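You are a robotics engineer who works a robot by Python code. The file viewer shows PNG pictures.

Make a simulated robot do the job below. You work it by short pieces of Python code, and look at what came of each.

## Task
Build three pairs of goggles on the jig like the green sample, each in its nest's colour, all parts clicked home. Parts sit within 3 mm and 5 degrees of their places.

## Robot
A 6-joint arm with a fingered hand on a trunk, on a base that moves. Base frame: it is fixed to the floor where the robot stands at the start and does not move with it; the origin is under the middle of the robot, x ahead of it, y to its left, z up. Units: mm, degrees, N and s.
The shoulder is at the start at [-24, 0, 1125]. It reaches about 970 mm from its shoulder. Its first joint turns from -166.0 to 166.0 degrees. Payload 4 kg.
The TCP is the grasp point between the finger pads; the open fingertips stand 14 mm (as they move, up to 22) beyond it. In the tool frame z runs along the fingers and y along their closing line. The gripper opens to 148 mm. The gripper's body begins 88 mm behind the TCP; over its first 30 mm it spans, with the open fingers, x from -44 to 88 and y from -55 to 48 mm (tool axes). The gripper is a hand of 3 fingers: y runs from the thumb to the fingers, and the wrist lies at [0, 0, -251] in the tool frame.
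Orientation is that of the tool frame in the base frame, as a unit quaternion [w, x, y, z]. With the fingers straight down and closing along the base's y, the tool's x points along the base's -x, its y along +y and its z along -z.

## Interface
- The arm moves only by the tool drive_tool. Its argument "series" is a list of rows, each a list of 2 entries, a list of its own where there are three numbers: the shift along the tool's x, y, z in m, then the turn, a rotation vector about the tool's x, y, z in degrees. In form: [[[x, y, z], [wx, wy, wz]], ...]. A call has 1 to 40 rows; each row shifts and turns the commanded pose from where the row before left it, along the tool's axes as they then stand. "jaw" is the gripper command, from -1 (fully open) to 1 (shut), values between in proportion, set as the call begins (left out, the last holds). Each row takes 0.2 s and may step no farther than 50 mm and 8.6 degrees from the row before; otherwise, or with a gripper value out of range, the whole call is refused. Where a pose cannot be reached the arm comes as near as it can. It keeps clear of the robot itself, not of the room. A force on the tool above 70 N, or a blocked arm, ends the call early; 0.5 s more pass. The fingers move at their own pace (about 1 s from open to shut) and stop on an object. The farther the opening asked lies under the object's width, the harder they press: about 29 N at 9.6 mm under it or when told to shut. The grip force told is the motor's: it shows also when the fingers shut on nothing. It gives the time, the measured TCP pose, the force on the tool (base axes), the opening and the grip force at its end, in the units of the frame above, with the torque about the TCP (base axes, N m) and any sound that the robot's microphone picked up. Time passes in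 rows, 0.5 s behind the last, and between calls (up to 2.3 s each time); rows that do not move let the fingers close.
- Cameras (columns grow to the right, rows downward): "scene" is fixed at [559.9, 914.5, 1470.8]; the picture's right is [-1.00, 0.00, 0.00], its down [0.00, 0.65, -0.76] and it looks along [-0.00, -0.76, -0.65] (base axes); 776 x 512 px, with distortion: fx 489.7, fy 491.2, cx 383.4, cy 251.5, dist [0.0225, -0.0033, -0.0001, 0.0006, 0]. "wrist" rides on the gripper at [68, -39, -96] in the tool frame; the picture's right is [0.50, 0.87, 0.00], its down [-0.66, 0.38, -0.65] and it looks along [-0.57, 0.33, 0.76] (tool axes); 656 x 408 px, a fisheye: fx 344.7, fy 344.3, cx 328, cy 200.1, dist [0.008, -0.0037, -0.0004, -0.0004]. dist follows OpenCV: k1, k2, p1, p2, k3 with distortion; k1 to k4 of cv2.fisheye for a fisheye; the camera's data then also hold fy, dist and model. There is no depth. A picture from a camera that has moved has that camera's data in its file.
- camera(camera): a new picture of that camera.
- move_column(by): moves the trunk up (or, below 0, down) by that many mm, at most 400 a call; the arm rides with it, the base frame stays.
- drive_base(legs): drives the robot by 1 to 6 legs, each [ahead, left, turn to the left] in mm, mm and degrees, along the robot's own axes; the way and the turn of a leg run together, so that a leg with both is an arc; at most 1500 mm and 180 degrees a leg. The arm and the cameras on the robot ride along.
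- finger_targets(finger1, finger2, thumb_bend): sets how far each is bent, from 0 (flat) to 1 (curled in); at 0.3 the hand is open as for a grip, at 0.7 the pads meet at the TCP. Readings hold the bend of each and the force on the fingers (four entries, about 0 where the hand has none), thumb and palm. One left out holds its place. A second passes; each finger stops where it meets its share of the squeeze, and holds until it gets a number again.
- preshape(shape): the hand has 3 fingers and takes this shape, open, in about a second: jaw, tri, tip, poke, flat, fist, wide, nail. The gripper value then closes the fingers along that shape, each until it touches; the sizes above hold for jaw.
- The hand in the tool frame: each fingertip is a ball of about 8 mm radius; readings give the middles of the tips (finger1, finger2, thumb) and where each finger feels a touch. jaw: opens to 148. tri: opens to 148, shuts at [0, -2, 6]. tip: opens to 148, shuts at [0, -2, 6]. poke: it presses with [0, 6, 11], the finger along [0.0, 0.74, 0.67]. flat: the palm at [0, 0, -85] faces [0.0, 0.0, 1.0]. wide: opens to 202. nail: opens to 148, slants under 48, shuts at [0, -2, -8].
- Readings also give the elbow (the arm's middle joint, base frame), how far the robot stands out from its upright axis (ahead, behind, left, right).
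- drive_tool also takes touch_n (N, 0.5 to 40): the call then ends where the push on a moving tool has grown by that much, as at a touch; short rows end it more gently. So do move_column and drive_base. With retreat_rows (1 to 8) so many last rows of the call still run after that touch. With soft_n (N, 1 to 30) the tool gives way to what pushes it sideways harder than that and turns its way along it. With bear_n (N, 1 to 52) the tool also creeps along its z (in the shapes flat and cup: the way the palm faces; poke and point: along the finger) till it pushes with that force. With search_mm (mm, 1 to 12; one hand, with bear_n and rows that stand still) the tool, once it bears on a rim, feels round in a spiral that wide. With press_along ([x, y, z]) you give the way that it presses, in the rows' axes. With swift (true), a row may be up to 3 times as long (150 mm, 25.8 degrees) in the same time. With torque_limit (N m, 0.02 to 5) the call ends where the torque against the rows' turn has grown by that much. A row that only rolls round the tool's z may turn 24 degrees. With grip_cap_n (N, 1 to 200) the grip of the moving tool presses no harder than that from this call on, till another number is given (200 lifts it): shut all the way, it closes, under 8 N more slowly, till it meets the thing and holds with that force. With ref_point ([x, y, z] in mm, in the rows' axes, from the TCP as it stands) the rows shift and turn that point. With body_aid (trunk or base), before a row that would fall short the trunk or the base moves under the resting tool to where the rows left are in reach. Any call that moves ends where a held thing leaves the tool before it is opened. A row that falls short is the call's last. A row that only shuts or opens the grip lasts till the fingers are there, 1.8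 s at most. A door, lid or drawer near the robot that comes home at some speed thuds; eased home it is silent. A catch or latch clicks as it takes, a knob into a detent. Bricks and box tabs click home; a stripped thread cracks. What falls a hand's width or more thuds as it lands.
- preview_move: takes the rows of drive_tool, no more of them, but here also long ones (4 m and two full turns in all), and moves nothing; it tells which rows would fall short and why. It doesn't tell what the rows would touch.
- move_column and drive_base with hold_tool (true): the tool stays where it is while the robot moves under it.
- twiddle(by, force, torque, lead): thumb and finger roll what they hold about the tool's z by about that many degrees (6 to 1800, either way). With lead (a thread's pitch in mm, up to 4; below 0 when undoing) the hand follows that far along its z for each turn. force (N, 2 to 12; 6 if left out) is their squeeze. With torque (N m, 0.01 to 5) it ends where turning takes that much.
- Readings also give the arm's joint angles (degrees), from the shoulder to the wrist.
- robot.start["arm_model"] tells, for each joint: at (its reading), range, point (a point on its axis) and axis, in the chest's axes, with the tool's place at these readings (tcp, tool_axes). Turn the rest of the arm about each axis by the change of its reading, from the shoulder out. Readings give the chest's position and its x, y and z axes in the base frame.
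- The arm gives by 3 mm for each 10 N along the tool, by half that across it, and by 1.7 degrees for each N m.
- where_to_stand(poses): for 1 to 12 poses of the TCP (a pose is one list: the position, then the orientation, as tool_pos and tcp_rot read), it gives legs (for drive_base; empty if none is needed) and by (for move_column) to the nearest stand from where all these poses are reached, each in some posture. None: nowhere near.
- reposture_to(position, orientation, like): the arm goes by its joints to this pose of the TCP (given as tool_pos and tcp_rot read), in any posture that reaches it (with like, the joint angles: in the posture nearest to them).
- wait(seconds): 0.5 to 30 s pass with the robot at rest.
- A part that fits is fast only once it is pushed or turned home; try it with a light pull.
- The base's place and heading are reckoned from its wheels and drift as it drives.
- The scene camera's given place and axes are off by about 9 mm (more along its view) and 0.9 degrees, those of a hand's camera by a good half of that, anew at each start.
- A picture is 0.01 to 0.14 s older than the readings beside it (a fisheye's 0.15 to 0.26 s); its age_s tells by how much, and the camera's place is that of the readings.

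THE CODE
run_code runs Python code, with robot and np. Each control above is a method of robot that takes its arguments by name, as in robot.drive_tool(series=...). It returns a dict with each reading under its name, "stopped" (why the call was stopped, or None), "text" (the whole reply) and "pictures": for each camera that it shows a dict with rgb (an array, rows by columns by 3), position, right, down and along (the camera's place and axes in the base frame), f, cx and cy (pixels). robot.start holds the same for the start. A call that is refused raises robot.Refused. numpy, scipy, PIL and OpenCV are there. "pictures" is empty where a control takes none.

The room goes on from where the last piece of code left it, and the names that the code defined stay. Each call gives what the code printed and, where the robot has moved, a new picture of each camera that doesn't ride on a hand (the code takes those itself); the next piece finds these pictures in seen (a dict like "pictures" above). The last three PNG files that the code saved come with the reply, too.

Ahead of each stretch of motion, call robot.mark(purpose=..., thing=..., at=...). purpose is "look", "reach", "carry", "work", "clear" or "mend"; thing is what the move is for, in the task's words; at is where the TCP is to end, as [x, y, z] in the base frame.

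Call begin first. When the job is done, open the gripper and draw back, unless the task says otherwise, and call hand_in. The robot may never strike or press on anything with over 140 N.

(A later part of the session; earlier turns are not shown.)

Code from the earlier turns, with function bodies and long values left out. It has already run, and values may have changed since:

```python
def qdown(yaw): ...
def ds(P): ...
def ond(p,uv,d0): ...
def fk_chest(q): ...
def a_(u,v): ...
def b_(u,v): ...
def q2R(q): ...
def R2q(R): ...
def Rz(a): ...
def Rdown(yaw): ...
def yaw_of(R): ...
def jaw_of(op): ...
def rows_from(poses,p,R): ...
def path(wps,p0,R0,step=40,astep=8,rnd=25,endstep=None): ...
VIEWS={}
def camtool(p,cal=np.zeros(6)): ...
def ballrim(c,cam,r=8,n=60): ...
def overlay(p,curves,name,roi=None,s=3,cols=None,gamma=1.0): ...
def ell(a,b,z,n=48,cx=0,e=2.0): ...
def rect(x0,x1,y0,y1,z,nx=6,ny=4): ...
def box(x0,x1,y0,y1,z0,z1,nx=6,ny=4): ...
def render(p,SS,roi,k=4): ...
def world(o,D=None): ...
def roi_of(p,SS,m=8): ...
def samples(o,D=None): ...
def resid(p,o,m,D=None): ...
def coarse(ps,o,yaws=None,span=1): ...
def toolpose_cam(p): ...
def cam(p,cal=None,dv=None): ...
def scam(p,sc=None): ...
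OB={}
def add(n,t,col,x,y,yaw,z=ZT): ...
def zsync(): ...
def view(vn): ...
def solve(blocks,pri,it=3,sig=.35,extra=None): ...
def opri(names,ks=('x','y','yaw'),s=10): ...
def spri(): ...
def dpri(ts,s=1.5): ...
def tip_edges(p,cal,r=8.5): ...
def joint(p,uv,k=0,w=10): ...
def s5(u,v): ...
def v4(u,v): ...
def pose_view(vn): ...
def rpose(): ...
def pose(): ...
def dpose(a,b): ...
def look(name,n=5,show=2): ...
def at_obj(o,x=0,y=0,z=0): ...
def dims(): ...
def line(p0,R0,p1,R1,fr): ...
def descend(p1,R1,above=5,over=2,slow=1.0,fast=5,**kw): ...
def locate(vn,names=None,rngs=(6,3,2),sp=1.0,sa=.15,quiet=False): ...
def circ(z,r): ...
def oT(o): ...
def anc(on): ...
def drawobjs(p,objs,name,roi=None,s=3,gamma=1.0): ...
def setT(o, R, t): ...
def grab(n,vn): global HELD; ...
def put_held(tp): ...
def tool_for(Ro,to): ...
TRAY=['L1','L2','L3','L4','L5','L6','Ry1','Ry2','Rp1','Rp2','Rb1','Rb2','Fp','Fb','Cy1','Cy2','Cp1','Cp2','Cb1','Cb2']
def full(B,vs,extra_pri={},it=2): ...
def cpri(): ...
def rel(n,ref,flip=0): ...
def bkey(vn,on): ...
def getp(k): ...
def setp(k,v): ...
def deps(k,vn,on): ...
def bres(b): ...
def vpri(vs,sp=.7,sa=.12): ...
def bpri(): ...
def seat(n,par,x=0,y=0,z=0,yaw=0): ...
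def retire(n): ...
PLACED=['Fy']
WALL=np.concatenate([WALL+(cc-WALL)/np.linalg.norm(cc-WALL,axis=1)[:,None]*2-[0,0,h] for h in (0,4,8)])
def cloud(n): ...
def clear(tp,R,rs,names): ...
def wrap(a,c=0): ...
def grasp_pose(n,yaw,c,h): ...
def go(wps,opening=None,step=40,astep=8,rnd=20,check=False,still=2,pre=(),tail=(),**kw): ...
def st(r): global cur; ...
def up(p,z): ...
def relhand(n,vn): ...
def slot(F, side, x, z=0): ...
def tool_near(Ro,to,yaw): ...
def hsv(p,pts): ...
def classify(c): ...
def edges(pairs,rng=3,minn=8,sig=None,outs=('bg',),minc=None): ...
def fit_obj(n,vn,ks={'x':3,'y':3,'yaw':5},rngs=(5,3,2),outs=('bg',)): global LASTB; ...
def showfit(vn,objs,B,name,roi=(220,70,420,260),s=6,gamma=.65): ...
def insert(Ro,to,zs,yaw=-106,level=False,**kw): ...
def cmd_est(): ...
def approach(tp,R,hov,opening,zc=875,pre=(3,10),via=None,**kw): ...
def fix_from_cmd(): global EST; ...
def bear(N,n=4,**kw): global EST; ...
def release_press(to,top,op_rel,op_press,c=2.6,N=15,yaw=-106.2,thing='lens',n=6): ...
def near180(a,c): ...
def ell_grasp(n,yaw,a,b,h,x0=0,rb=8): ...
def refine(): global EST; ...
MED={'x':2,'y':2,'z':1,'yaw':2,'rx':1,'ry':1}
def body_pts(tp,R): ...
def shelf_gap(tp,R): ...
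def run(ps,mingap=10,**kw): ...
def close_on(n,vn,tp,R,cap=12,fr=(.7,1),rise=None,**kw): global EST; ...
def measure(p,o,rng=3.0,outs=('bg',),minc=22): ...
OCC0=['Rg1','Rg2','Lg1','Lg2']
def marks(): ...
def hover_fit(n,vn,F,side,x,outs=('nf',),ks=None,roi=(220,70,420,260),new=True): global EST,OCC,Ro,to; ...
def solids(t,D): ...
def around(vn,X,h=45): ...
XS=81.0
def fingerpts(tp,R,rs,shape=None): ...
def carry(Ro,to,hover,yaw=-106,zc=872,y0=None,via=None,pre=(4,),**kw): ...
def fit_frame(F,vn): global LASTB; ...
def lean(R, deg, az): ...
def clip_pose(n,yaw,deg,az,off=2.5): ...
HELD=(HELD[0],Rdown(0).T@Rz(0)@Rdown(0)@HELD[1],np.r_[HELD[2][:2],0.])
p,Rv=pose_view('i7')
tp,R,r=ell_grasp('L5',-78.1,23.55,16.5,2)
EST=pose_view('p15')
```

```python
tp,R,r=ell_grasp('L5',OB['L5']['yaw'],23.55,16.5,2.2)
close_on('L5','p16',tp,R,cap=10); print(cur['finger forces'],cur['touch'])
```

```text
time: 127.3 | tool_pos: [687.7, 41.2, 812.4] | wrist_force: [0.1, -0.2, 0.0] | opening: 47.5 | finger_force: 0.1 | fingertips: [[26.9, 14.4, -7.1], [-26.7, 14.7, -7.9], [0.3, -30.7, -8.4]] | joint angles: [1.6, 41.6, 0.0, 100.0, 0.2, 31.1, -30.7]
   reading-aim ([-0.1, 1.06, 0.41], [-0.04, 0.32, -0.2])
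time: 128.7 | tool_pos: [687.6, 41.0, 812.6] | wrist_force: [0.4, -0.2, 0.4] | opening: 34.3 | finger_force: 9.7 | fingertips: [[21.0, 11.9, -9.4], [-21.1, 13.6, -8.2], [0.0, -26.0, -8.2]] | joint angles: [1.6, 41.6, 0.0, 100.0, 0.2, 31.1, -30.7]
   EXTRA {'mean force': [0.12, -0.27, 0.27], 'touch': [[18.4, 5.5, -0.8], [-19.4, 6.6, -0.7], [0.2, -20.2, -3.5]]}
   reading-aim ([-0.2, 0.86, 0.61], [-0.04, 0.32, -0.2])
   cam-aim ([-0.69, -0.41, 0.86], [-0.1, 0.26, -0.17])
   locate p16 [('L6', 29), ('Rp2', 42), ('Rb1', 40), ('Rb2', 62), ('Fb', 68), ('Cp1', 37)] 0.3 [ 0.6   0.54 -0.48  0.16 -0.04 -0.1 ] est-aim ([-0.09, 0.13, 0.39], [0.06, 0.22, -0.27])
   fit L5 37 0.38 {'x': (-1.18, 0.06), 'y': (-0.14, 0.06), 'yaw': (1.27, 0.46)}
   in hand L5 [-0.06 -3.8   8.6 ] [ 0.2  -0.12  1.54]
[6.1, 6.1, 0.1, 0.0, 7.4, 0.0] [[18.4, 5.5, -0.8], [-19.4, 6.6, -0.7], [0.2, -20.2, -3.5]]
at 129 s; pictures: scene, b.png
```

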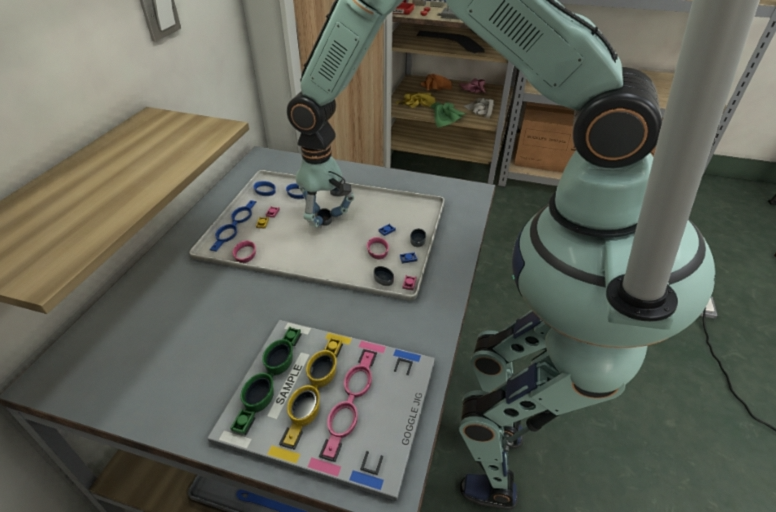

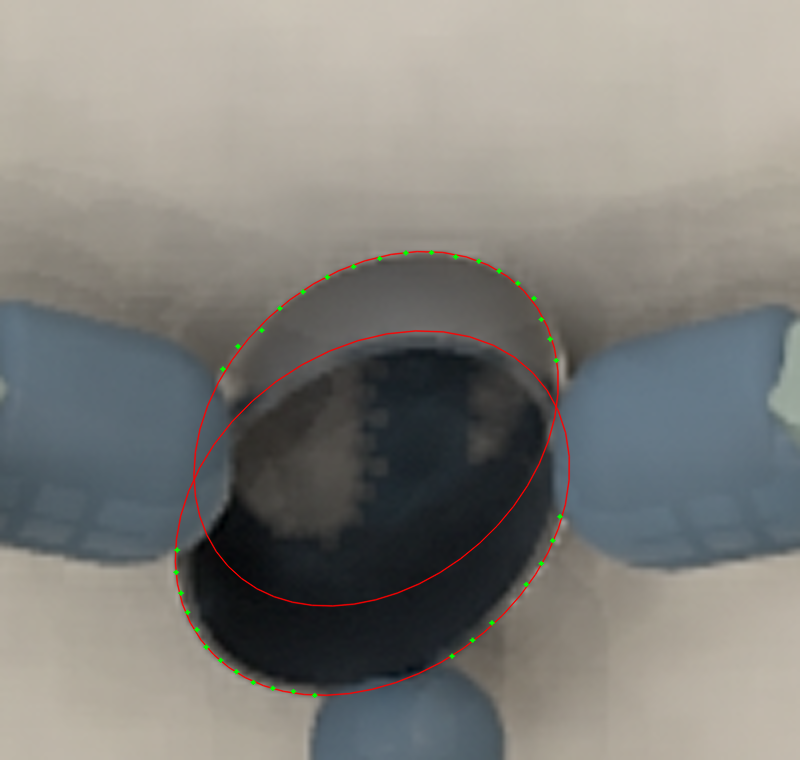

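```python
Ro,to=slot('Fp',-1,34)
robot.mark(purpose='carry',thing='lens',at=list(tool_near(Ro,to+[0,0,1.4],-106)[0]))
carry(Ro,to,14,zc=866,pre=(4,12))
print(cur['finger forces'],cur['touch'])
hover_fit('L5','h8','Fp',-1,34,ks=MED)
```

```text
time: 132.8 | tool_pos: [591.7, 464.5, 834.3] | wrist_force: [-0.2, 0.8, 0.6] | opening: 34.1 | finger_force: 10.5 | fingertips: [[21.0, 11.9, -9.4], [-21.8, 11.5, -8.8], [-0.5, -26.6, -8.0]] | joint angles: [-49.7, 37.7, 0.0, 110.1, -11.7, 27.6, 60.9]
   EXTRA {'mean force': [0.04, 0.0, 0.42], 'touch': [[18.7, 4.9, -0.9], [-19.0, 4.9, -1.5], [0.8, -20.8, -2.4]]}
   reading-aim ([-1.51, -0.86, -0.47], [0.18, -0.05, 0.26])
[6.6, 6.6, 0.0, 0.1, 10.1, 0.0] [[18.7, 4.9, -0.9], [-19.0, 4.9, -1.5], [0.8, -20.8, -2.4]]
   cam-aim ([-2.12, -0.41, 0.26], [0.16, -0.03, 0.32])
   locate h8 [('Ny', 22), ('Np', 12), ('Ty', 8), ('Tp', 16), ('Tb', 10), ('Fg', 20), ('Rg1', 28), ('Fy', 17), ('Ry1', 22), ('Ry2', 28), ('Fp', 34)] 0.55 [ 0.55 -0.7  -0.71  0.2   0.05 -0.03] est-aim ([-1.57, -1.11, -0.45], [0.36, 0.02, 0.3])
   frame [36] [0.41, 0.11, -0.05]
   fit L5 35 0.5 {'x': (-0.82, 0.09), 'y': (0.58, 0.24), 'z': (0.63, 0.28), 'yaw': (-1.45, 0.54), 'rx': (-0.43, 0.79), 'ry': (0.57, 0.57)}
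   in hand L5 [ 0.25 -4.76  7.98] [-0.21  0.46  0.08]
   rel L5 [-1.07  2.   14.19] [-0.55  0.91 -1.01]
at 133 s; pictures: scene, a.png
```

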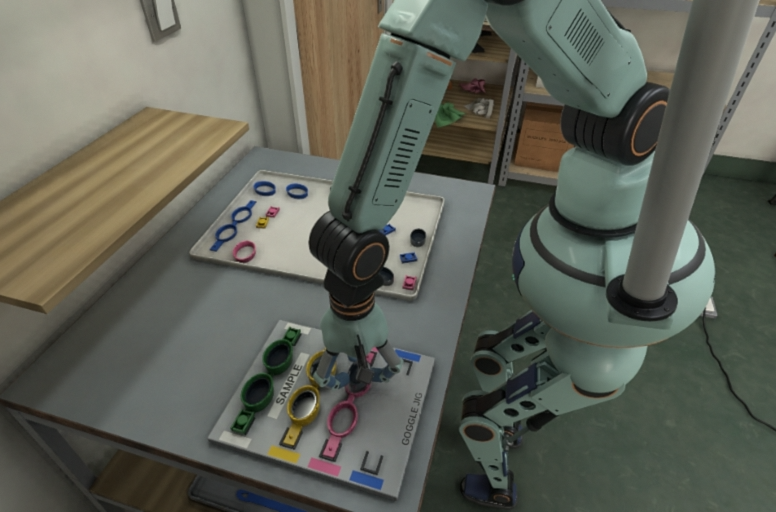

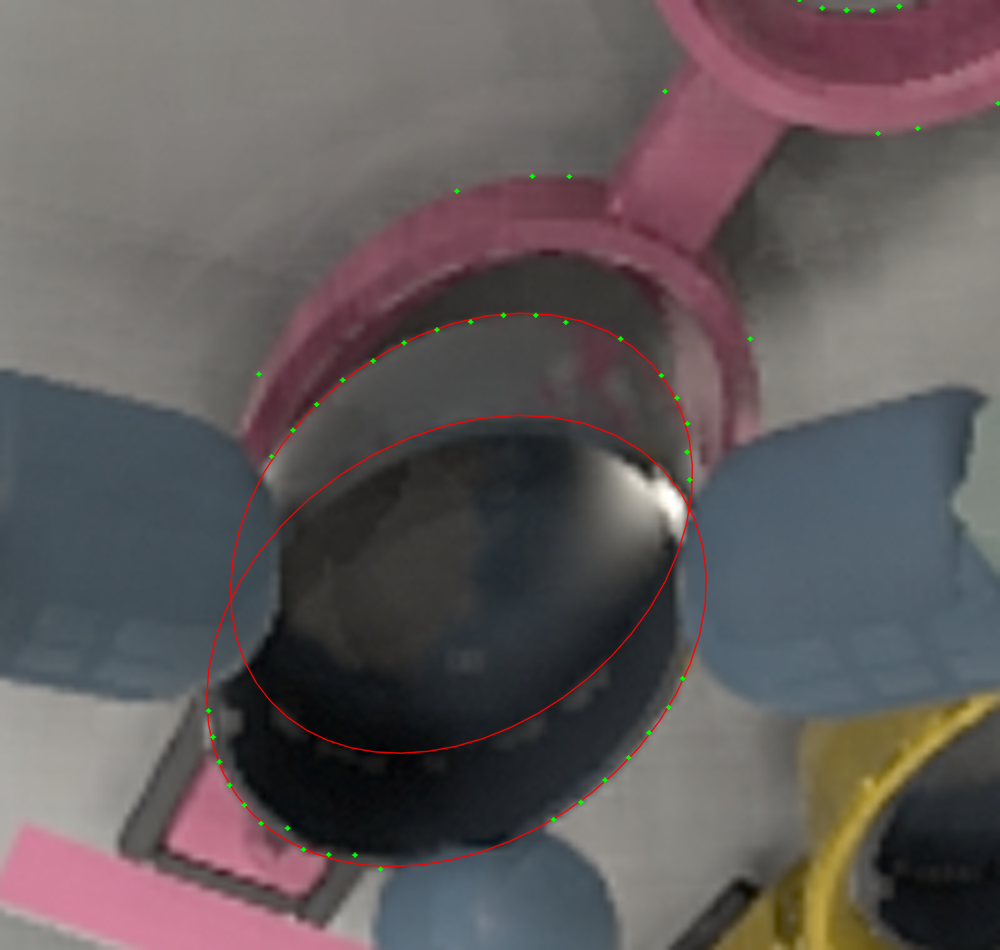

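```python
HELD=(HELD[0],HELD[1],HELD[2]+[-.15,.25,.3])
robot.mark(purpose='work',thing='lens',at=list(tool_near(Ro,to+[0,0,1.4],-106)[0]))
insert(Ro,to,(12,10,8.6,7.2,5.8,4.4,3.1,1.9,.8,0,0,0),touch_n=14)
print(cur['finger forces'],cur['touch'])
hover_fit('L5','i8','Fp',-1,34,ks=MED)
```

```text
time: 135.4 | tool_pos: [594.2, 467.2, 822.5] | wrist_force: [0.8, -1.3, 3.7] | opening: 34.5 | finger_force: 10.1 | fingertips: [[21.7, 11.4, -9.3], [-21.1, 12.2, -8.7], [-0.1, -26.4, -8.4]] | joint angles: [-49.8, 39.5, 0.0, 109.5, -13.5, 26.5, 61.8]
   EXTRA {'mean force': [1.07, -1.1, 3.6], 'touch': [[19.4, 4.8, -0.9], [-19.5, 5.0, -0.9], [0.7, -21.6, -3.5]], 'heard': 'snap'}
   reading-aim ([0.53, 2.13, 2.04], [0.05, -0.25, -0.13])
[8.0, 7.2, 0.1, 0.0, 11.7, 0.0] [[19.4, 4.8, -0.9], [-19.5, 5.0, -0.9], [0.7, -21.6, -3.5]]
   cam-aim ([-0.12, -0.34, 2.08], [-0.02, -0.33, -0.09])
   locate i8 [('Ny', 21), ('Np', 15), ('Nb', 13), ('Tp', 20), ('Tb', 12), ('Fg', 20), ('Rg1', 22), ('Rg2', 10), ('Fy', 17), ('Ry1', 27), ('Ry2', 25), ('Fp', 35)] 0.63 [ 0.23  0.44 -0.52  0.06  0.09 -0.06] est-aim ([0.11, 0.1, 1.56], [0.03, -0.24, -0.15])
   frame [34] [0.46, 0.18, -0.02]
   fit L5 34 0.67 {'x': (0.02, 0.11), 'y': (-1.61, 0.28), 'z': (-1.33, 0.32), 'yaw': (-0.84, 0.6), 'rx': (-0.31, 0.79), 'ry': (1.31, 0.58)}
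   in hand L5 [-1.44 -4.02  9.61] [-0.52  1.77 -0.77]
   rel L5 [-1.44 -0.64  0.21] [-0.3   1.87 -1.02]
at 135 s; pictures: scene, a.png
```

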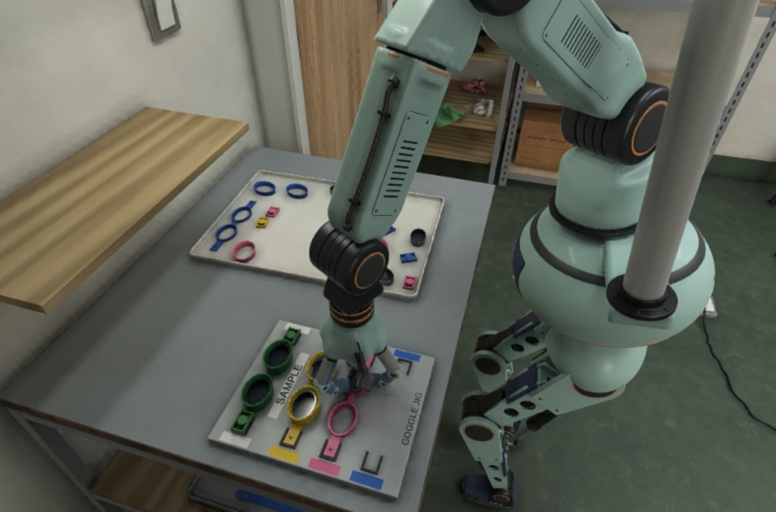

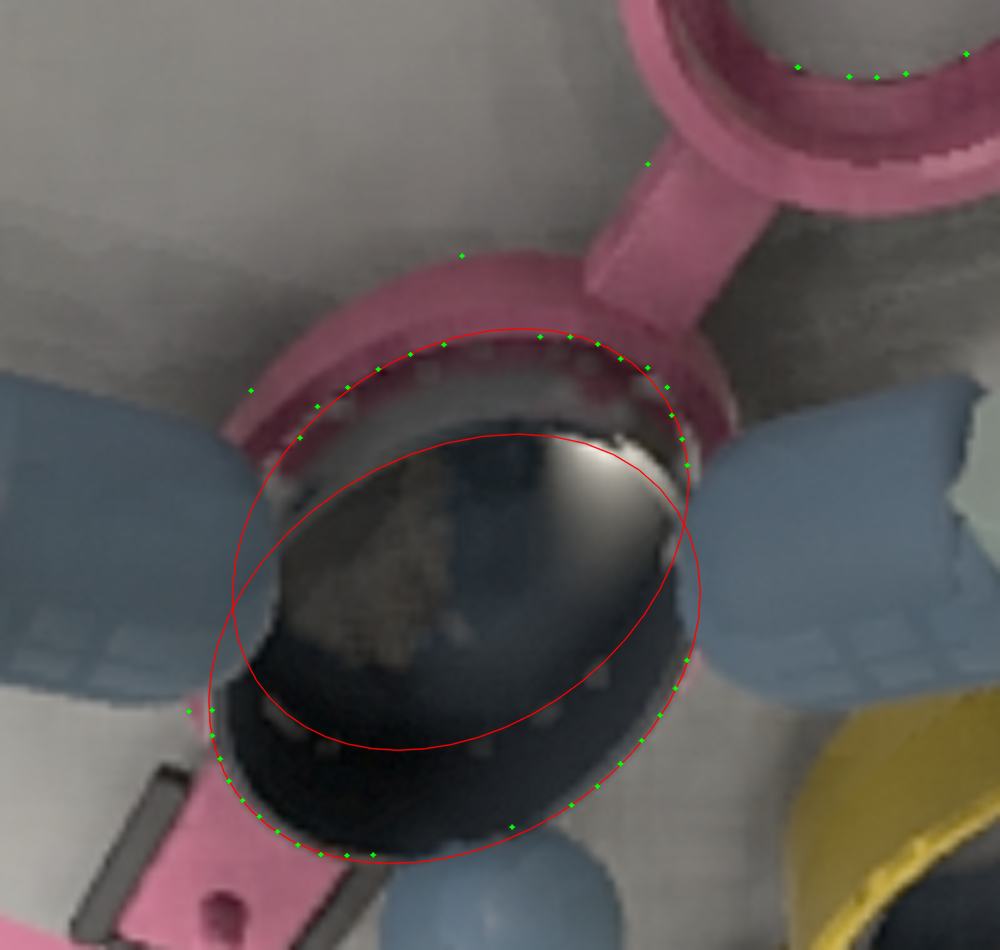

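```python
seat('L5','Fp',-34,0,1.4,0); PLACED.append('L5')
def after(vn):
    global EST
    p,Rv=pose_view(vn); fix_from_cmd(); aim=VIEWS[vn]['aim']
    print('   cmd-aim',np.round(EST[0]-aim[0],2),'cmd-seen',np.round(EST[0]-p,2))
    EST=(EST[0],aim[1])
after('i8')
tp,R,r=ell_grasp('L2',-38,23.55,16.5,2.4)
robot.mark(purpose='reach',thing='lens',at=list(tp))
approach(tp,R,12,44,zc=862,pre=(.4,4,13))
OCC=[]; look('p17',show=0); locate('p17',TRAY); EST=pose_view('p17'); fit_obj('L2','p17'); showfit('p17',['L2'],LASTB,'a.png',roi=(150,20,520,300),s=3)
tp,R,r=ell_grasp('L2',-38,23.55,16.5,2.4); print(clear(tp,R,30,[m for m in TRAY if m!='L2']+['wall']))
```

```text
cmd-aim [-0.82  1.37  1.34] cmd-seen [-0.93  1.27 -0.22]
time: 140.2 | tool_pos: [552.7, 229.6, 825.2] | wrist_force: [0.0, 0.1, -0.2] | opening: 46.3 | finger_force: 0.1 | fingertips: [[25.2, 14.3, -7.9], [-25.7, 14.8, -8.5], [-0.5, -29.6, -7.6]] | joint angles: [-20.9, 28.8, 0.0, 132.7, -14.0, 11.6, -34.3]
   EXTRA {'mean force': [-0.15, -0.13, 0.15]}
   reading-aim ([1.06, -1.19, 1.01], [-0.15, -0.07, 0.08])
   cam-aim ([-0.25, -1.43, -0.21], [-0.12, -0.05, 0.19])
   locate p17 [('L1', 32), ('L2', 49), ('L6', 53), ('Rp1', 41), ('Rp2', 13), ('Fb', 39), ('Cy2', 30), ('Cp1', 10), ('Cp2', 19), ('Cb1', 21), ('Cb2', 41)] 0.53 [ 0.15  1.61  0.46  0.11 -0.08 -0.47] est-aim ([-0.1, 0.18, 0.25], [-0.01, -0.13, -0.29])
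   fit L2 48 0.38 {'x': (-0.16, 0.06), 'y': (0.19, 0.05), 'yaw': (0.44, 0.4)}
[(0.8, 'wall'), (20.9, 'wall'), (11.1, 'Cb2')]
at 140 s; pictures: scene, a.png
```

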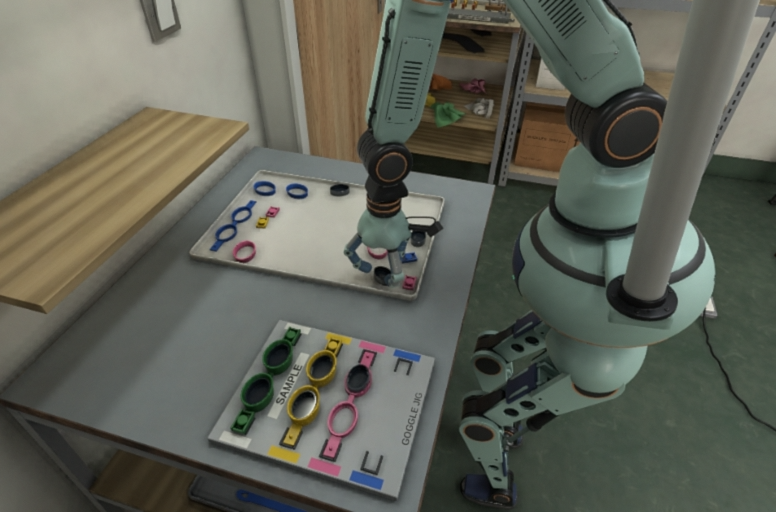

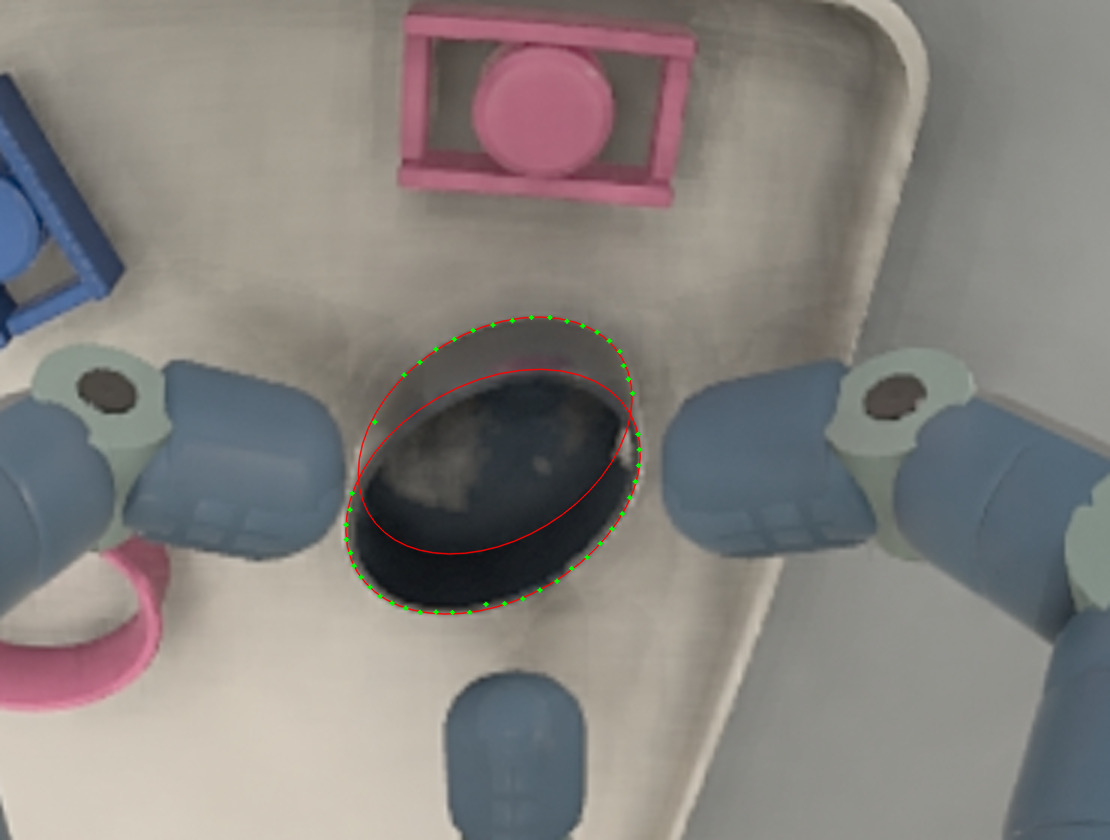

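```python
close_on('L2','p18',tp,R,cap=10,touch_n=4); print(cur['finger forces'],cur['touch'])
assert 30<cur['opening']<39
Ro,to=slot('Fp',1,34)
robot.mark(purpose='carry',thing='lens',at=list(tool_near(Ro,to+[0,0,1.4],-106)[0]))
carry(Ro,to,14,zc=866,pre=(4,12))
print(cur['finger forces'],cur['touch'])
hover_fit('L2','h9','Fp',1,34,ks={**MED,'z':.4})
```

```text
time: 141.1 | tool_pos: [552.2, 229.5, 812.3] | wrist_force: [0.0, 0.1, 0.0] | opening: 46.3 | finger_force: 0.2 | fingertips: [[25.2, 14.3, -7.9], [-25.7, 14.8, -8.5], [-0.5, -29.6, -7.6]] | joint angles: [-20.8, 30.9, 0.0, 132.3, -16.3, 9.9, -32.1]
   reading-aim ([0.66, -1.44, 0.11], [-0.0, -0.0, 0.08])
time: 142.6 | tool_pos: [552.1, 230.4, 812.3] | wrist_force: [-0.3, 0.5, 2.0] | opening: 33.1 | finger_force: 9.5 | fingertips: [[21.3, 10.5, -8.2], [-21.2, 11.5, -7.7], [0.5, -26.5, -8.5]] | joint angles: [-20.8, 30.8, 0.0, 132.4, -16.5, 9.9, -31.9]
   EXTRA {'mean force': [-0.08, 0.11, 0.71], 'touch': [[17.5, 6.1, -3.0], [-19.1, 6.1, -1.4], [-1.8, -19.7, -2.4]]}
   reading-aim ([0.56, -0.54, 0.11], [-0.15, -0.07, 0.08])
   cam-aim ([0.96, -2.1, 0.58], [-0.04, -0.12, 0.09])
   locate p18 [('L1', 27), ('L6', 52), ('Rp1', 34), ('Rp2', 12), ('Rb1', 10), ('Cy2', 24), ('Cp2', 25), ('Cb1', 29), ('Cb2', 40)] 0.56 [-1.26  2.21 -0.41  0.01  0.06  0.06] est-aim ([-0.31, 0.11, 0.17], [-0.04, -0.06, 0.15])
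   fit L2 36 0.43 {'x': (0.02, 0.06), 'y': (-1.39, 0.06), 'yaw': (-0.74, 0.5)}
   in hand L2 [-3.15 -3.67  8.58] [ -0.02   0.07 -12.04]
[5.6, 5.9, 0.0, 0.0, 5.8, 0.0] [[17.5, 6.1, -3.0], [-19.1, 6.1, -1.4], [-1.8, -19.7, -2.4]]
time: 146.2 | tool_pos: [610.1, 534.3, 832.9] | wrist_force: [-0.3, 0.6, 0.6] | opening: 32.6 | finger_force: 10.0 | fingertips: [[19.7, 11.6, -8.3], [-21.2, 11.5, -7.7], [0.5, -26.5, -8.5]] | joint angles: [-55.2, 43.6, 0.0, 97.7, -11.4, 34.9, 52.0]
   EXTRA {'mean force': [-0.25, 0.06, 0.08], 'touch': [[18.2, 6.1, -1.2], [-18.7, 6.2, -1.1], [-2.7, -20.6, -1.0]]}
   reading-aim ([-2.47, -0.28, -1.86], [-0.18, -0.23, 0.33])
[6.8, 7.8, 0.0, 0.0, 8.7, 0.0] [[18.2, 6.1, -1.2], [-18.7, 6.2, -1.1], [-2.7, -20.6, -1.0]]
   cam-aim ([-2.26, -0.02, -0.7], [-0.13, -0.18, 0.26])
   locate h9 [('Ny', 28), ('Np', 52), ('Nb', 21), ('Ty', 31), ('Tp', 35), ('Fg', 28), ('Rg1', 8), ('Rg2', 28), ('Ry1', 32), ('Ry2', 15), ('Fp', 23)] 0.47 [-0.49 -1.14 -0.78  0.1  -0.04  0.01] est-aim ([-2.75, -1.15, -1.48], [-0.03, -0.22, 0.27])
   frame [21] [0.31, 0.42, 0.07]
   fit L2 32 0.54 {'x': (0.25, 0.15), 'y': (0.31, 0.23), 'z': (-0.34, 0.27), 'yaw': (3.13, 0.72), 'rx': (-0.12, 0.81), 'ry': (1.18, 0.55)}
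   in hand L2 [-2.81 -3.45  8.92] [-0.13  1.26 -8.91]
   rel L2 [-1.37  1.83 12.16] [0.1  1.21 3.31]
at 146 s; pictures: scene, b.png, a.png
```

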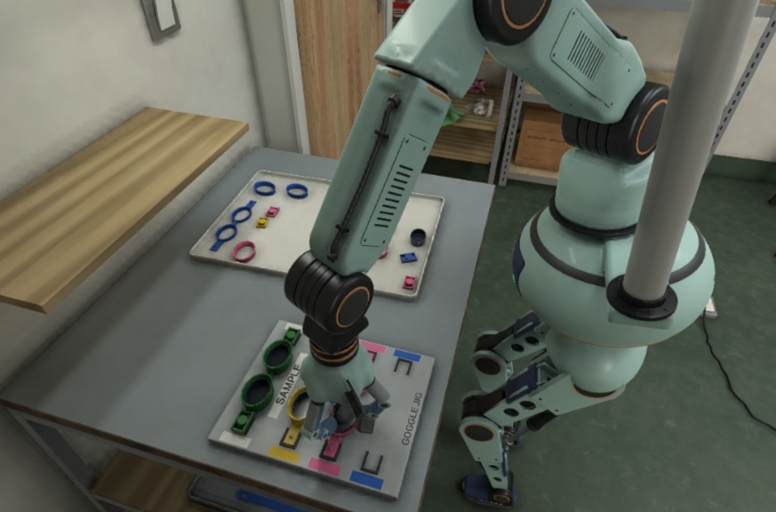

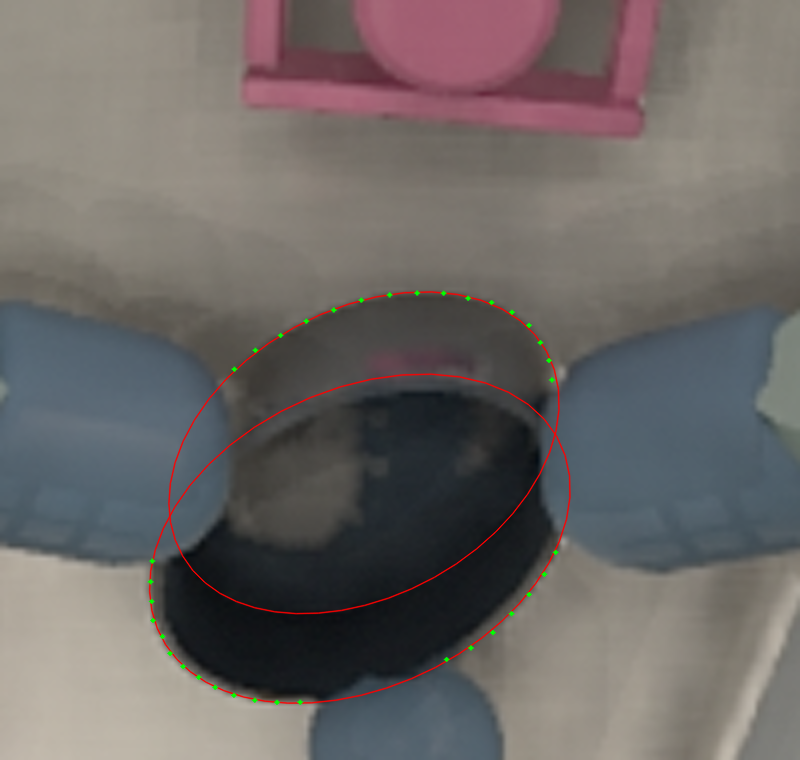

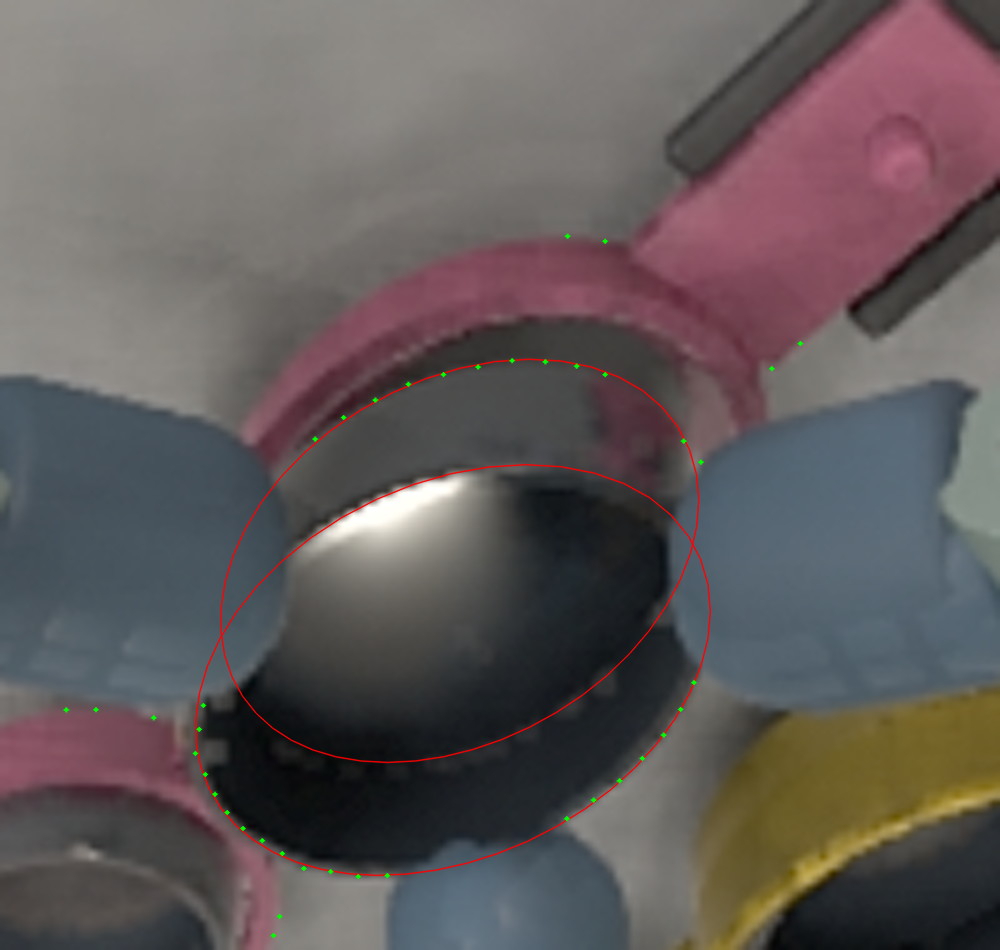

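```python
OB['L2']['yaw']-=.8; OB['L2']['ry']*=.5; grab('L2','h9')
robot.mark(purpose='work',thing='lens',at=list(tool_near(Ro,to+[0,0,1.4],-106)[0]))
insert(Ro,to,(11,9.7,8.6,7.2,5.8,4.4,3.1,1.9,.8,0,0,0),touch_n=14)
print(cur['finger forces'],cur['touch'])
look('i9',show=0); put_held(pose_view('i9')); OCC=OCC0+PLACED+['L2']; locate('i9',marks()); put_held(pose_view('i9')); rel('L2',(Ro,to))
showfit('i9',['L2'],[],'a.png',s=4)
```

```text
in hand L2 [-2.81 -3.45  8.92] [-0.14  0.65 -9.71]
time: 148.8 | tool_pos: [613.5, 535.7, 821.7] | wrist_force: [0.6, -0.3, 3.1] | opening: 32.8 | finger_force: 9.4 | fingertips: [[21.4, 9.6, -8.1], [-21.2, 11.5, -7.7], [0.5, -26.5, -8.5]] | joint angles: [-54.7, 45.3, 0.0, 96.4, -11.1, 34.5, 53.7]
   EXTRA {'mean force': [-0.18, -1.49, 3.46], 'touch': [[17.8, 5.0, -3.1], [-18.6, 6.2, -2.6], [-3.1, -21.2, -3.3]], 'heard': 'snap'}
   reading-aim ([1.4, 1.65, 0.6], [-0.08, 0.09, -0.03])
[7.4, 8.5, 0.0, 0.0, 9.7, 0.0] [[17.8, 5.0, -3.1], [-18.6, 6.2, -2.6], [-3.1, -21.2, -3.3]]
   cam-aim ([2.59, 0.84, 0.26], [-0.23, 0.06, -0.0])
   locate i9 [('Ny', 23), ('Np', 40), ('Nb', 22), ('Ty', 30), ('Tp', 37), ('Fg', 25), ('Rg1', 8), ('Rg2', 30), ('Fy', 10), ('Ry1', 27), ('Ry2', 17), ('Fp', 24)] 0.49 [-1.15 -1.12  0.4   0.17  0.01  0.07] est-aim ([1.44, -0.28, 0.66], [-0.07, 0.07, 0.07])
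   rel L2 [ 0.12 -1.46  0.67] [-0.19  0.56  0.07]
at 149 s; pictures: scene, a.png
```

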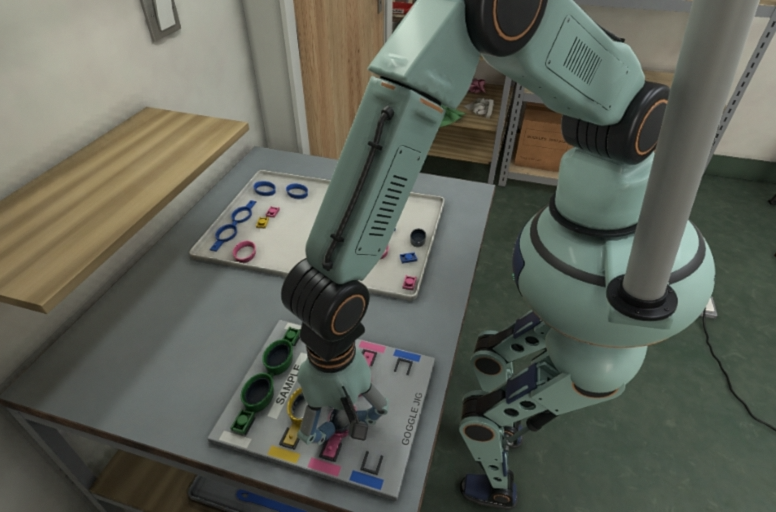

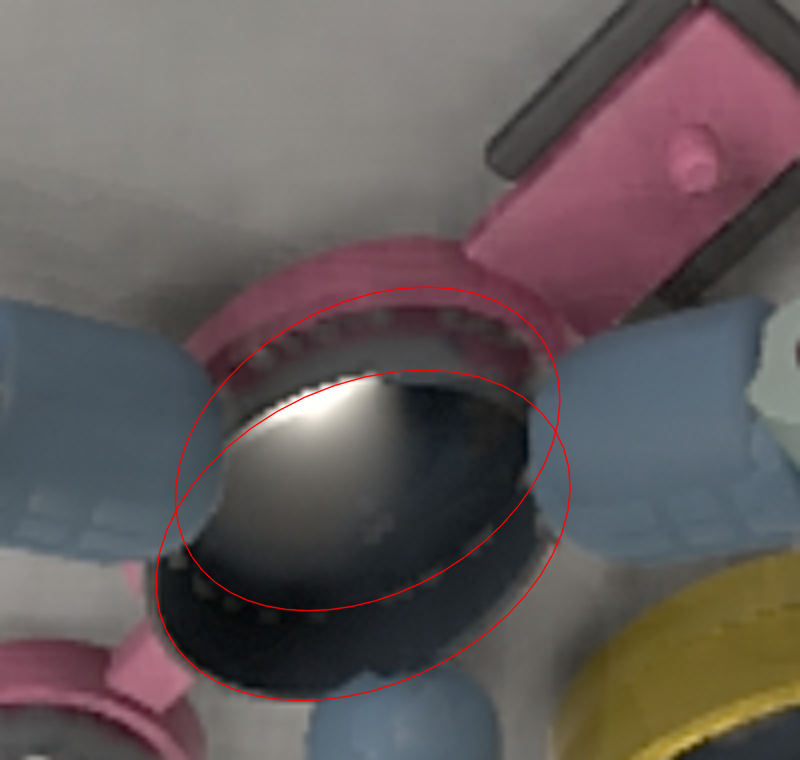

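```python
seat('L2','Fp',34,0,1.4,0); PLACED.append('L2')
for n in ('Cp1','Cy2','Fb','Rp2','Rb1','Rb2'): print(n,np.round(ds(oT(OB[n])[1]),1),round(OB[n]['yaw'],1))
for yaw in (-13,-193):
  for deg,az in ((0,0),(2,-107),(3,-107),(4,-107),(3,-140),(4,-140),(5,-150)):
    tp,R,h=clip_pose('Cp1',yaw,deg,az)
    print(yaw,deg,az,round(shelf_gap(tp,R),1),round(shelf_gap(tp+[0,0,15],R),1),round(shelf_gap(tp+[0,0,45],R),1),np.round(h,1),clear(tp,R,25,[m for m in TRAY if m!='Cp1']))
```

```text
Cp1 [458.4 274.3] 77.0
Cy2 [461.8 316.8] 87.1
Fb [518.4 338.1] 75.0
Rp2 [447.8 418.3] -91.4
Rb1 [438.  186.1] -34.4
Rb2 [516.6 198.9] -31.7
-13 0 0 0.4 0.1 6.8 [0. 0. 0.] [(15.6, 'Cy2'), (0.7, 'Fb'), (14.8, 'Rb1')]
-13 2 -107 8.8 7.3 11.7 [0.8 0.8 0. ] [(15.8, 'Cy2'), (1.9, 'Fb'), (13.6, 'Rb1')]
-13 3 -107 11.3 10.7 15.1 [1.2 1.2 0. ] [(16.0, 'Cy2'), (2.5, 'Fb'), (13.1, 'Rb1')]
-13 4 -107 14.4 14.2 18.7 [1.5 1.6 0. ] [(16.1, 'Cy2'), (3.0, 'Fb'), (12.6, 'Rb1')]
-13 3 -140 11.7 9.1 13.4 [0.6 1.3 0. ] [(16.0, 'Cy2'), (3.2, 'Fb'), (13.1, 'Rb1')]
-13 4 -140 14.5 12.2 16.3 [0.8 1.7 0. ] [(16.1, 'Cy2'), (4.0, 'Fb'), (12.6, 'Rb1')]
-13 5 -150 15.9 13.8 17.3 [0.7 2.  0. ] [(16.2, 'Cy2'), (5.0, 'Fb'), (12.2, 'Rb1')]
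-193 0 0 0.0 0.0 3.3 [0. 0. 0.] [(10.3, 'Fb'), (30.8, 'Cy2'), (-8.6, 'Cy2')]
-193 2 -107 4.2 2.4 9.2 [0.1 0.  0.8] [(10.0, 'Fb'), (31.0, 'Cy2'), (-7.5, 'Cy2')]
-193 3 -107 7.2 6.0 11.7 [0.1 0.  1.2] [(9.9, 'Fb'), (31.1, 'Cy2'), (-6.9, 'Cy2')]
-193 4 -107 9.8 9.4 14.7 [0.1 0.  1.6] [(9.8, 'Fb'), (31.3, 'Cy2'), (-6.3, 'Cy2')]
-193 3 -140 6.6 4.2 10.6 [0.7 0.  1.3] [(11.3, 'Fb'), (31.2, 'Cy2'), (-6.9, 'Cy2')]
-193 4 -140 10.0 7.3 13.0 [0.9 0.  1.7] [(11.7, 'Fb'), (31.3, 'Cy2'), (-6.3, 'Cy2')]
-193 5 -150 11.2 9.0 13.9 [1.3 0.  2. ] [(12.7, 'Fb'), (31.4, 'Cy2'), (-6.0, 'Cy2')]
at 149 s; pictures: none, as the robot has not moved
```

```python
after('i9')
def W(d,s,z): return np.array([286,-113,0.])+d*np.array([.9576,-.288,0])+s*np.array([.288,.9576,0])+[0,0,z]
tp,R,h=clip_pose('Cp1',-13,4,-107,off=3)
robot.mark(purpose='reach',thing='pink clip',at=list(tp))
approach(tp,R,15,42,zc=862,pre=(.4,4,13),via=[(W(385,262,862),R)])
OCC=[]; look('p19',show=2); locate('p19',TRAY); EST=pose_view('p19'); fit_obj('Cp1','p19'); BB=LASTB; fit_obj('Cy2','p19'); showfit('p19',['Cp1','Cy2','Fb'],LASTB+BB,'a.png',roi=(150,20,520,300),s=3)
```

```text
cmd-aim [3.28 1.03 0.06] cmd-seen [ 1.84  1.32 -0.6 ]
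   shelf gap 15
time: 154.6 | tool_pos: [800.9, 16.9, 820.5] | wrist_force: [-0.6, 0.3, -0.2] | opening: 41.8 | finger_force: 0.0 | fingertips: [[25.3, 13.8, -7.4], [-25.4, 15.2, -7.6], [-0.1, -29.1, -7.9]] | joint angles: [2.1, 54.0, 0.0, 69.6, 5.4, 49.0, -99.1]
   EXTRA {'mean force': [0.01, 0.04, 0.23]}
   reading-aim ([-2.45, 2.12, 0.79], [-0.14, 0.06, -0.1])
   cam-aim ([-2.28, -0.28, 1.15], [-0.26, 0.01, -0.12])
   locate p19 [('Rp2', 10), ('Rb1', 48), ('Rb2', 11), ('Fb', 126), ('Cy2', 30), ('Cp1', 37)] 0.33 [-0.2   1.31 -0.56  0.2   0.11  0.  ] est-aim ([-2.48, 1.02, 0.59], [-0.07, 0.12, -0.11])
   fit Cp1 36 0.28 {'x': (-0.1, 0.06), 'y': (0.03, 0.07), 'yaw': (0.22, 0.31)}
   fit Cy2 31 0.42 {'x': (0.1, 0.08), 'y': (0.04, 0.1), 'yaw': (0.37, 0.44)}
at 155 s; pictures: scene, p19.png, a.png
```

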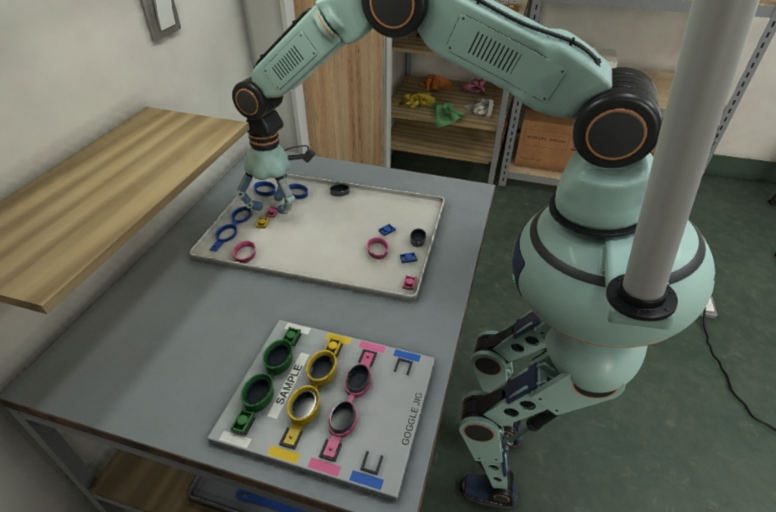

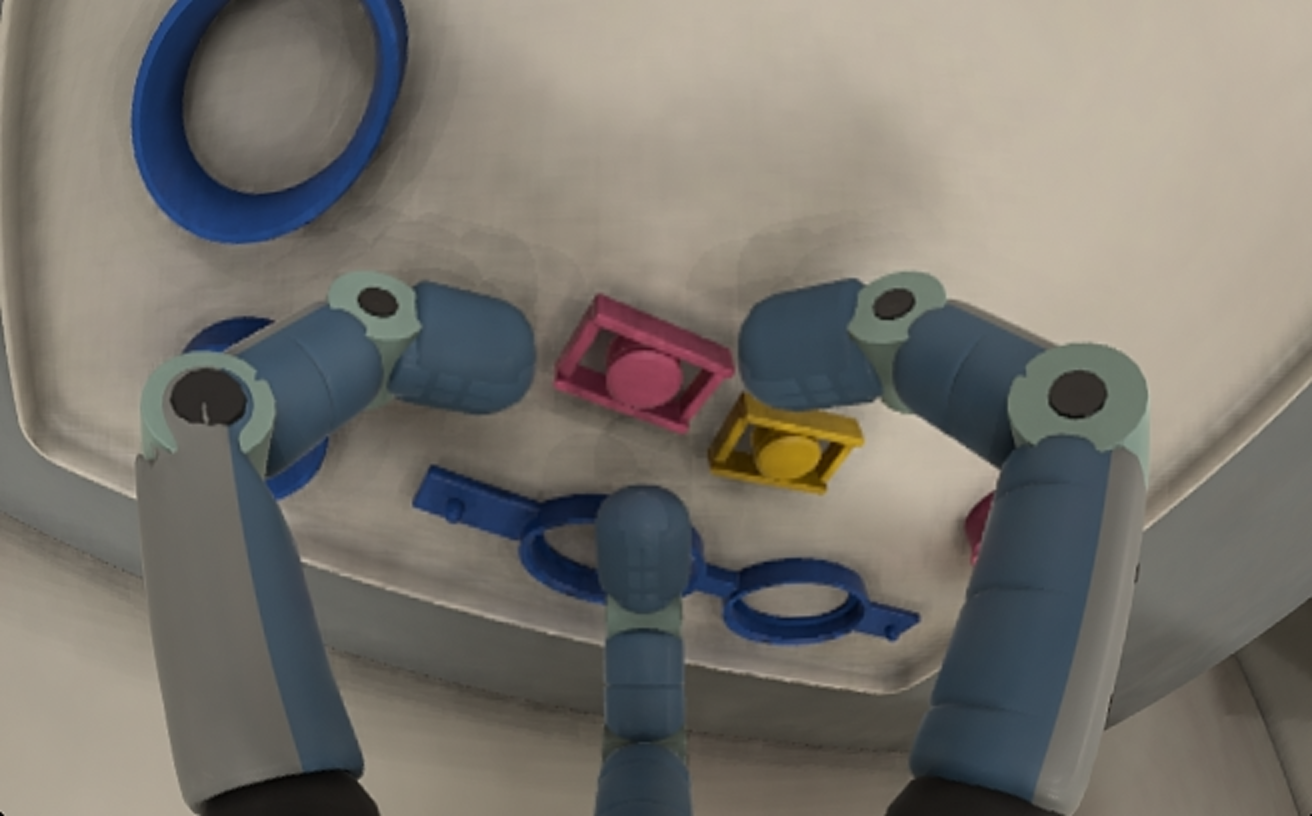

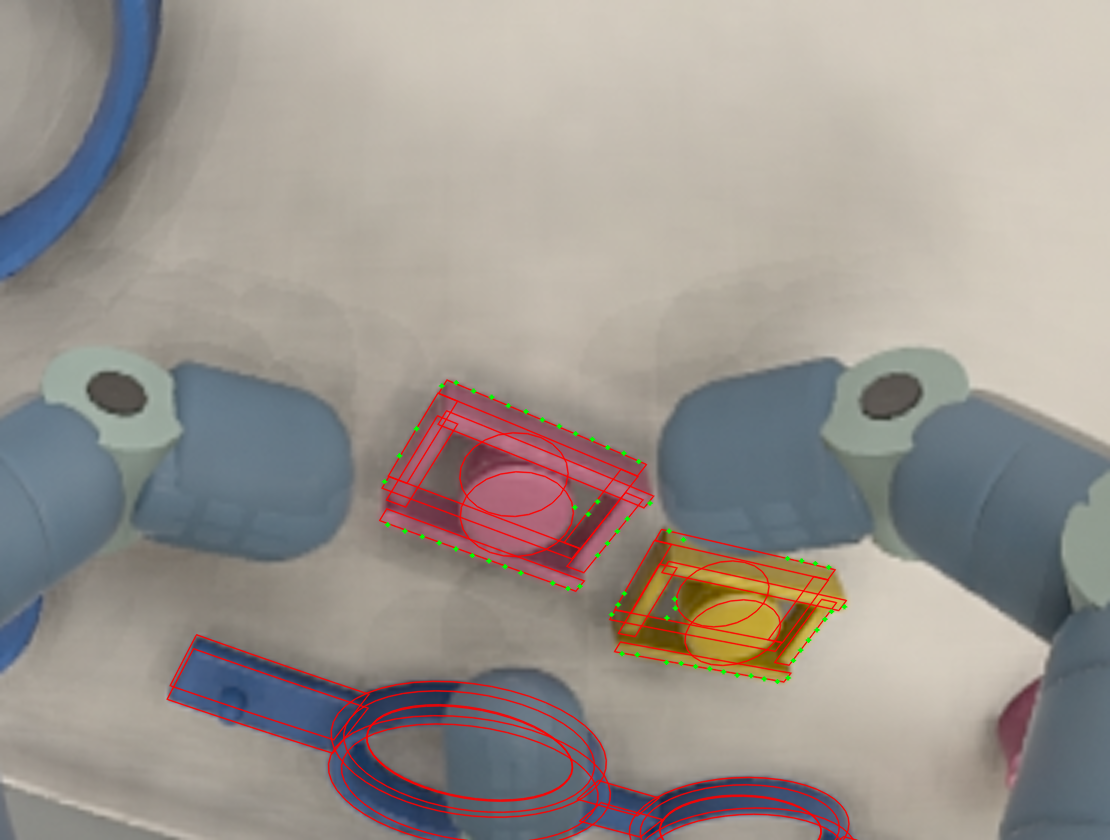

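```python
def clip_grab(n,vn,tp,R,op=35,zs=(11,6,2,.3,.3),**kw):
    global EST
    print('   clear',clear(tp,R,op/2+8,[m for m in TRAY if m!=n]+['wall']))
    run([(tp+[0,0,z],R) for z in zs],touch_n=4,jaw=jaw_of(op),**kw)
    bear(3,3,jaw=1,grip_cap_n=5)
    print(cur['finger forces'],cur['touch'])
    look(vn,show=0); locate(vn,[m for m in TRAY if m!=n]); retire(n); setT(OB[n],*oT(OB[n]))
    fit_obj(n,vn,{'x':3,'y':3,'z':.5,'yaw':6,'rx':2,'ry':2}); grab(n,vn); showfit(vn,[n],LASTB,'b.png',s=4)
    EST=(EST[0],pose_view(vn)[1])
tp,R,h=clip_pose('Cp1',OB['Cp1']['yaw']-90,4,-107,off=3)
clip_grab('Cp1','p20',tp,R)
```

```text
clear [(16.9, 'Cy2'), (2.9, 'Fb'), (11.9, 'Rb1')]
   shelf gap 14
time: 155.8 | tool_pos: [802.9, 13.4, 806.5] | wrist_force: [-0.1, -0.3, -0.2] | opening: 34.1 | finger_force: 0.0 | fingertips: [[22.0, 13.3, -7.9], [-20.7, 12.1, -8.3], [-0.1, -24.5, -7.9]] | joint angles: [2.2, 56.1, 0.0, 67.9, 5.4, 48.7, -99.8]
   reading-aim ([-0.36, -1.41, 1.49], [-0.26, 0.08, 0.1])
time: 158.0 | tool_pos: [802.9, 13.7, 806.2] | wrist_force: [-0.3, 1.0, 2.6] | opening: 21.9 | finger_force: 4.5 | fingertips: [[17.3, 9.2, -8.3], [-17.3, 7.5, -8.2], [-0.3, -17.6, -8.9]] | joint angles: [2.2, 56.1, 0.0, 67.9, 5.5, 48.6, -99.8]
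   EXTRA {'mean force': [0.01, 0.21, 3.63], 'touch': [[11.0, 10.3, -1.1], [-9.8, 10.6, -0.8], [-0.1, -12.4, -4.6]]}
[5.7, 5.5, 0.0, 0.0, 2.6, 0.0] [[11.0, 10.3, -1.1], [-9.8, 10.6, -0.8], [-0.1, -12.4, -4.6]]
   cam-aim ([-1.23, -1.32, 0.82], [-0.15, 0.01, 0.07])
   locate p20 [('Rp2', 23), ('Rb1', 51), ('Rb2', 26), ('Fb', 110), ('Cy2', 36)] 0.37 [ 0.94  0.97  0.06  0.07  0.05 -0.01] est-aim ([-0.29, -0.35, 0.88], [-0.08, 0.06, 0.06])
   fit Cp1 18 0.24 {'x': (0.75, 0.42), 'y': (-1.36, 0.18), 'z': (-0.06, 0.43), 'yaw': (0.38, 0.52), 'rx': (-0.58, 0.97), 'ry': (0.35, 0.66)}
   in hand Cp1 [-0.1   3.33  1.88] [-0.3   4.25 90.33]
at 158 s; pictures: scene, b.png
```

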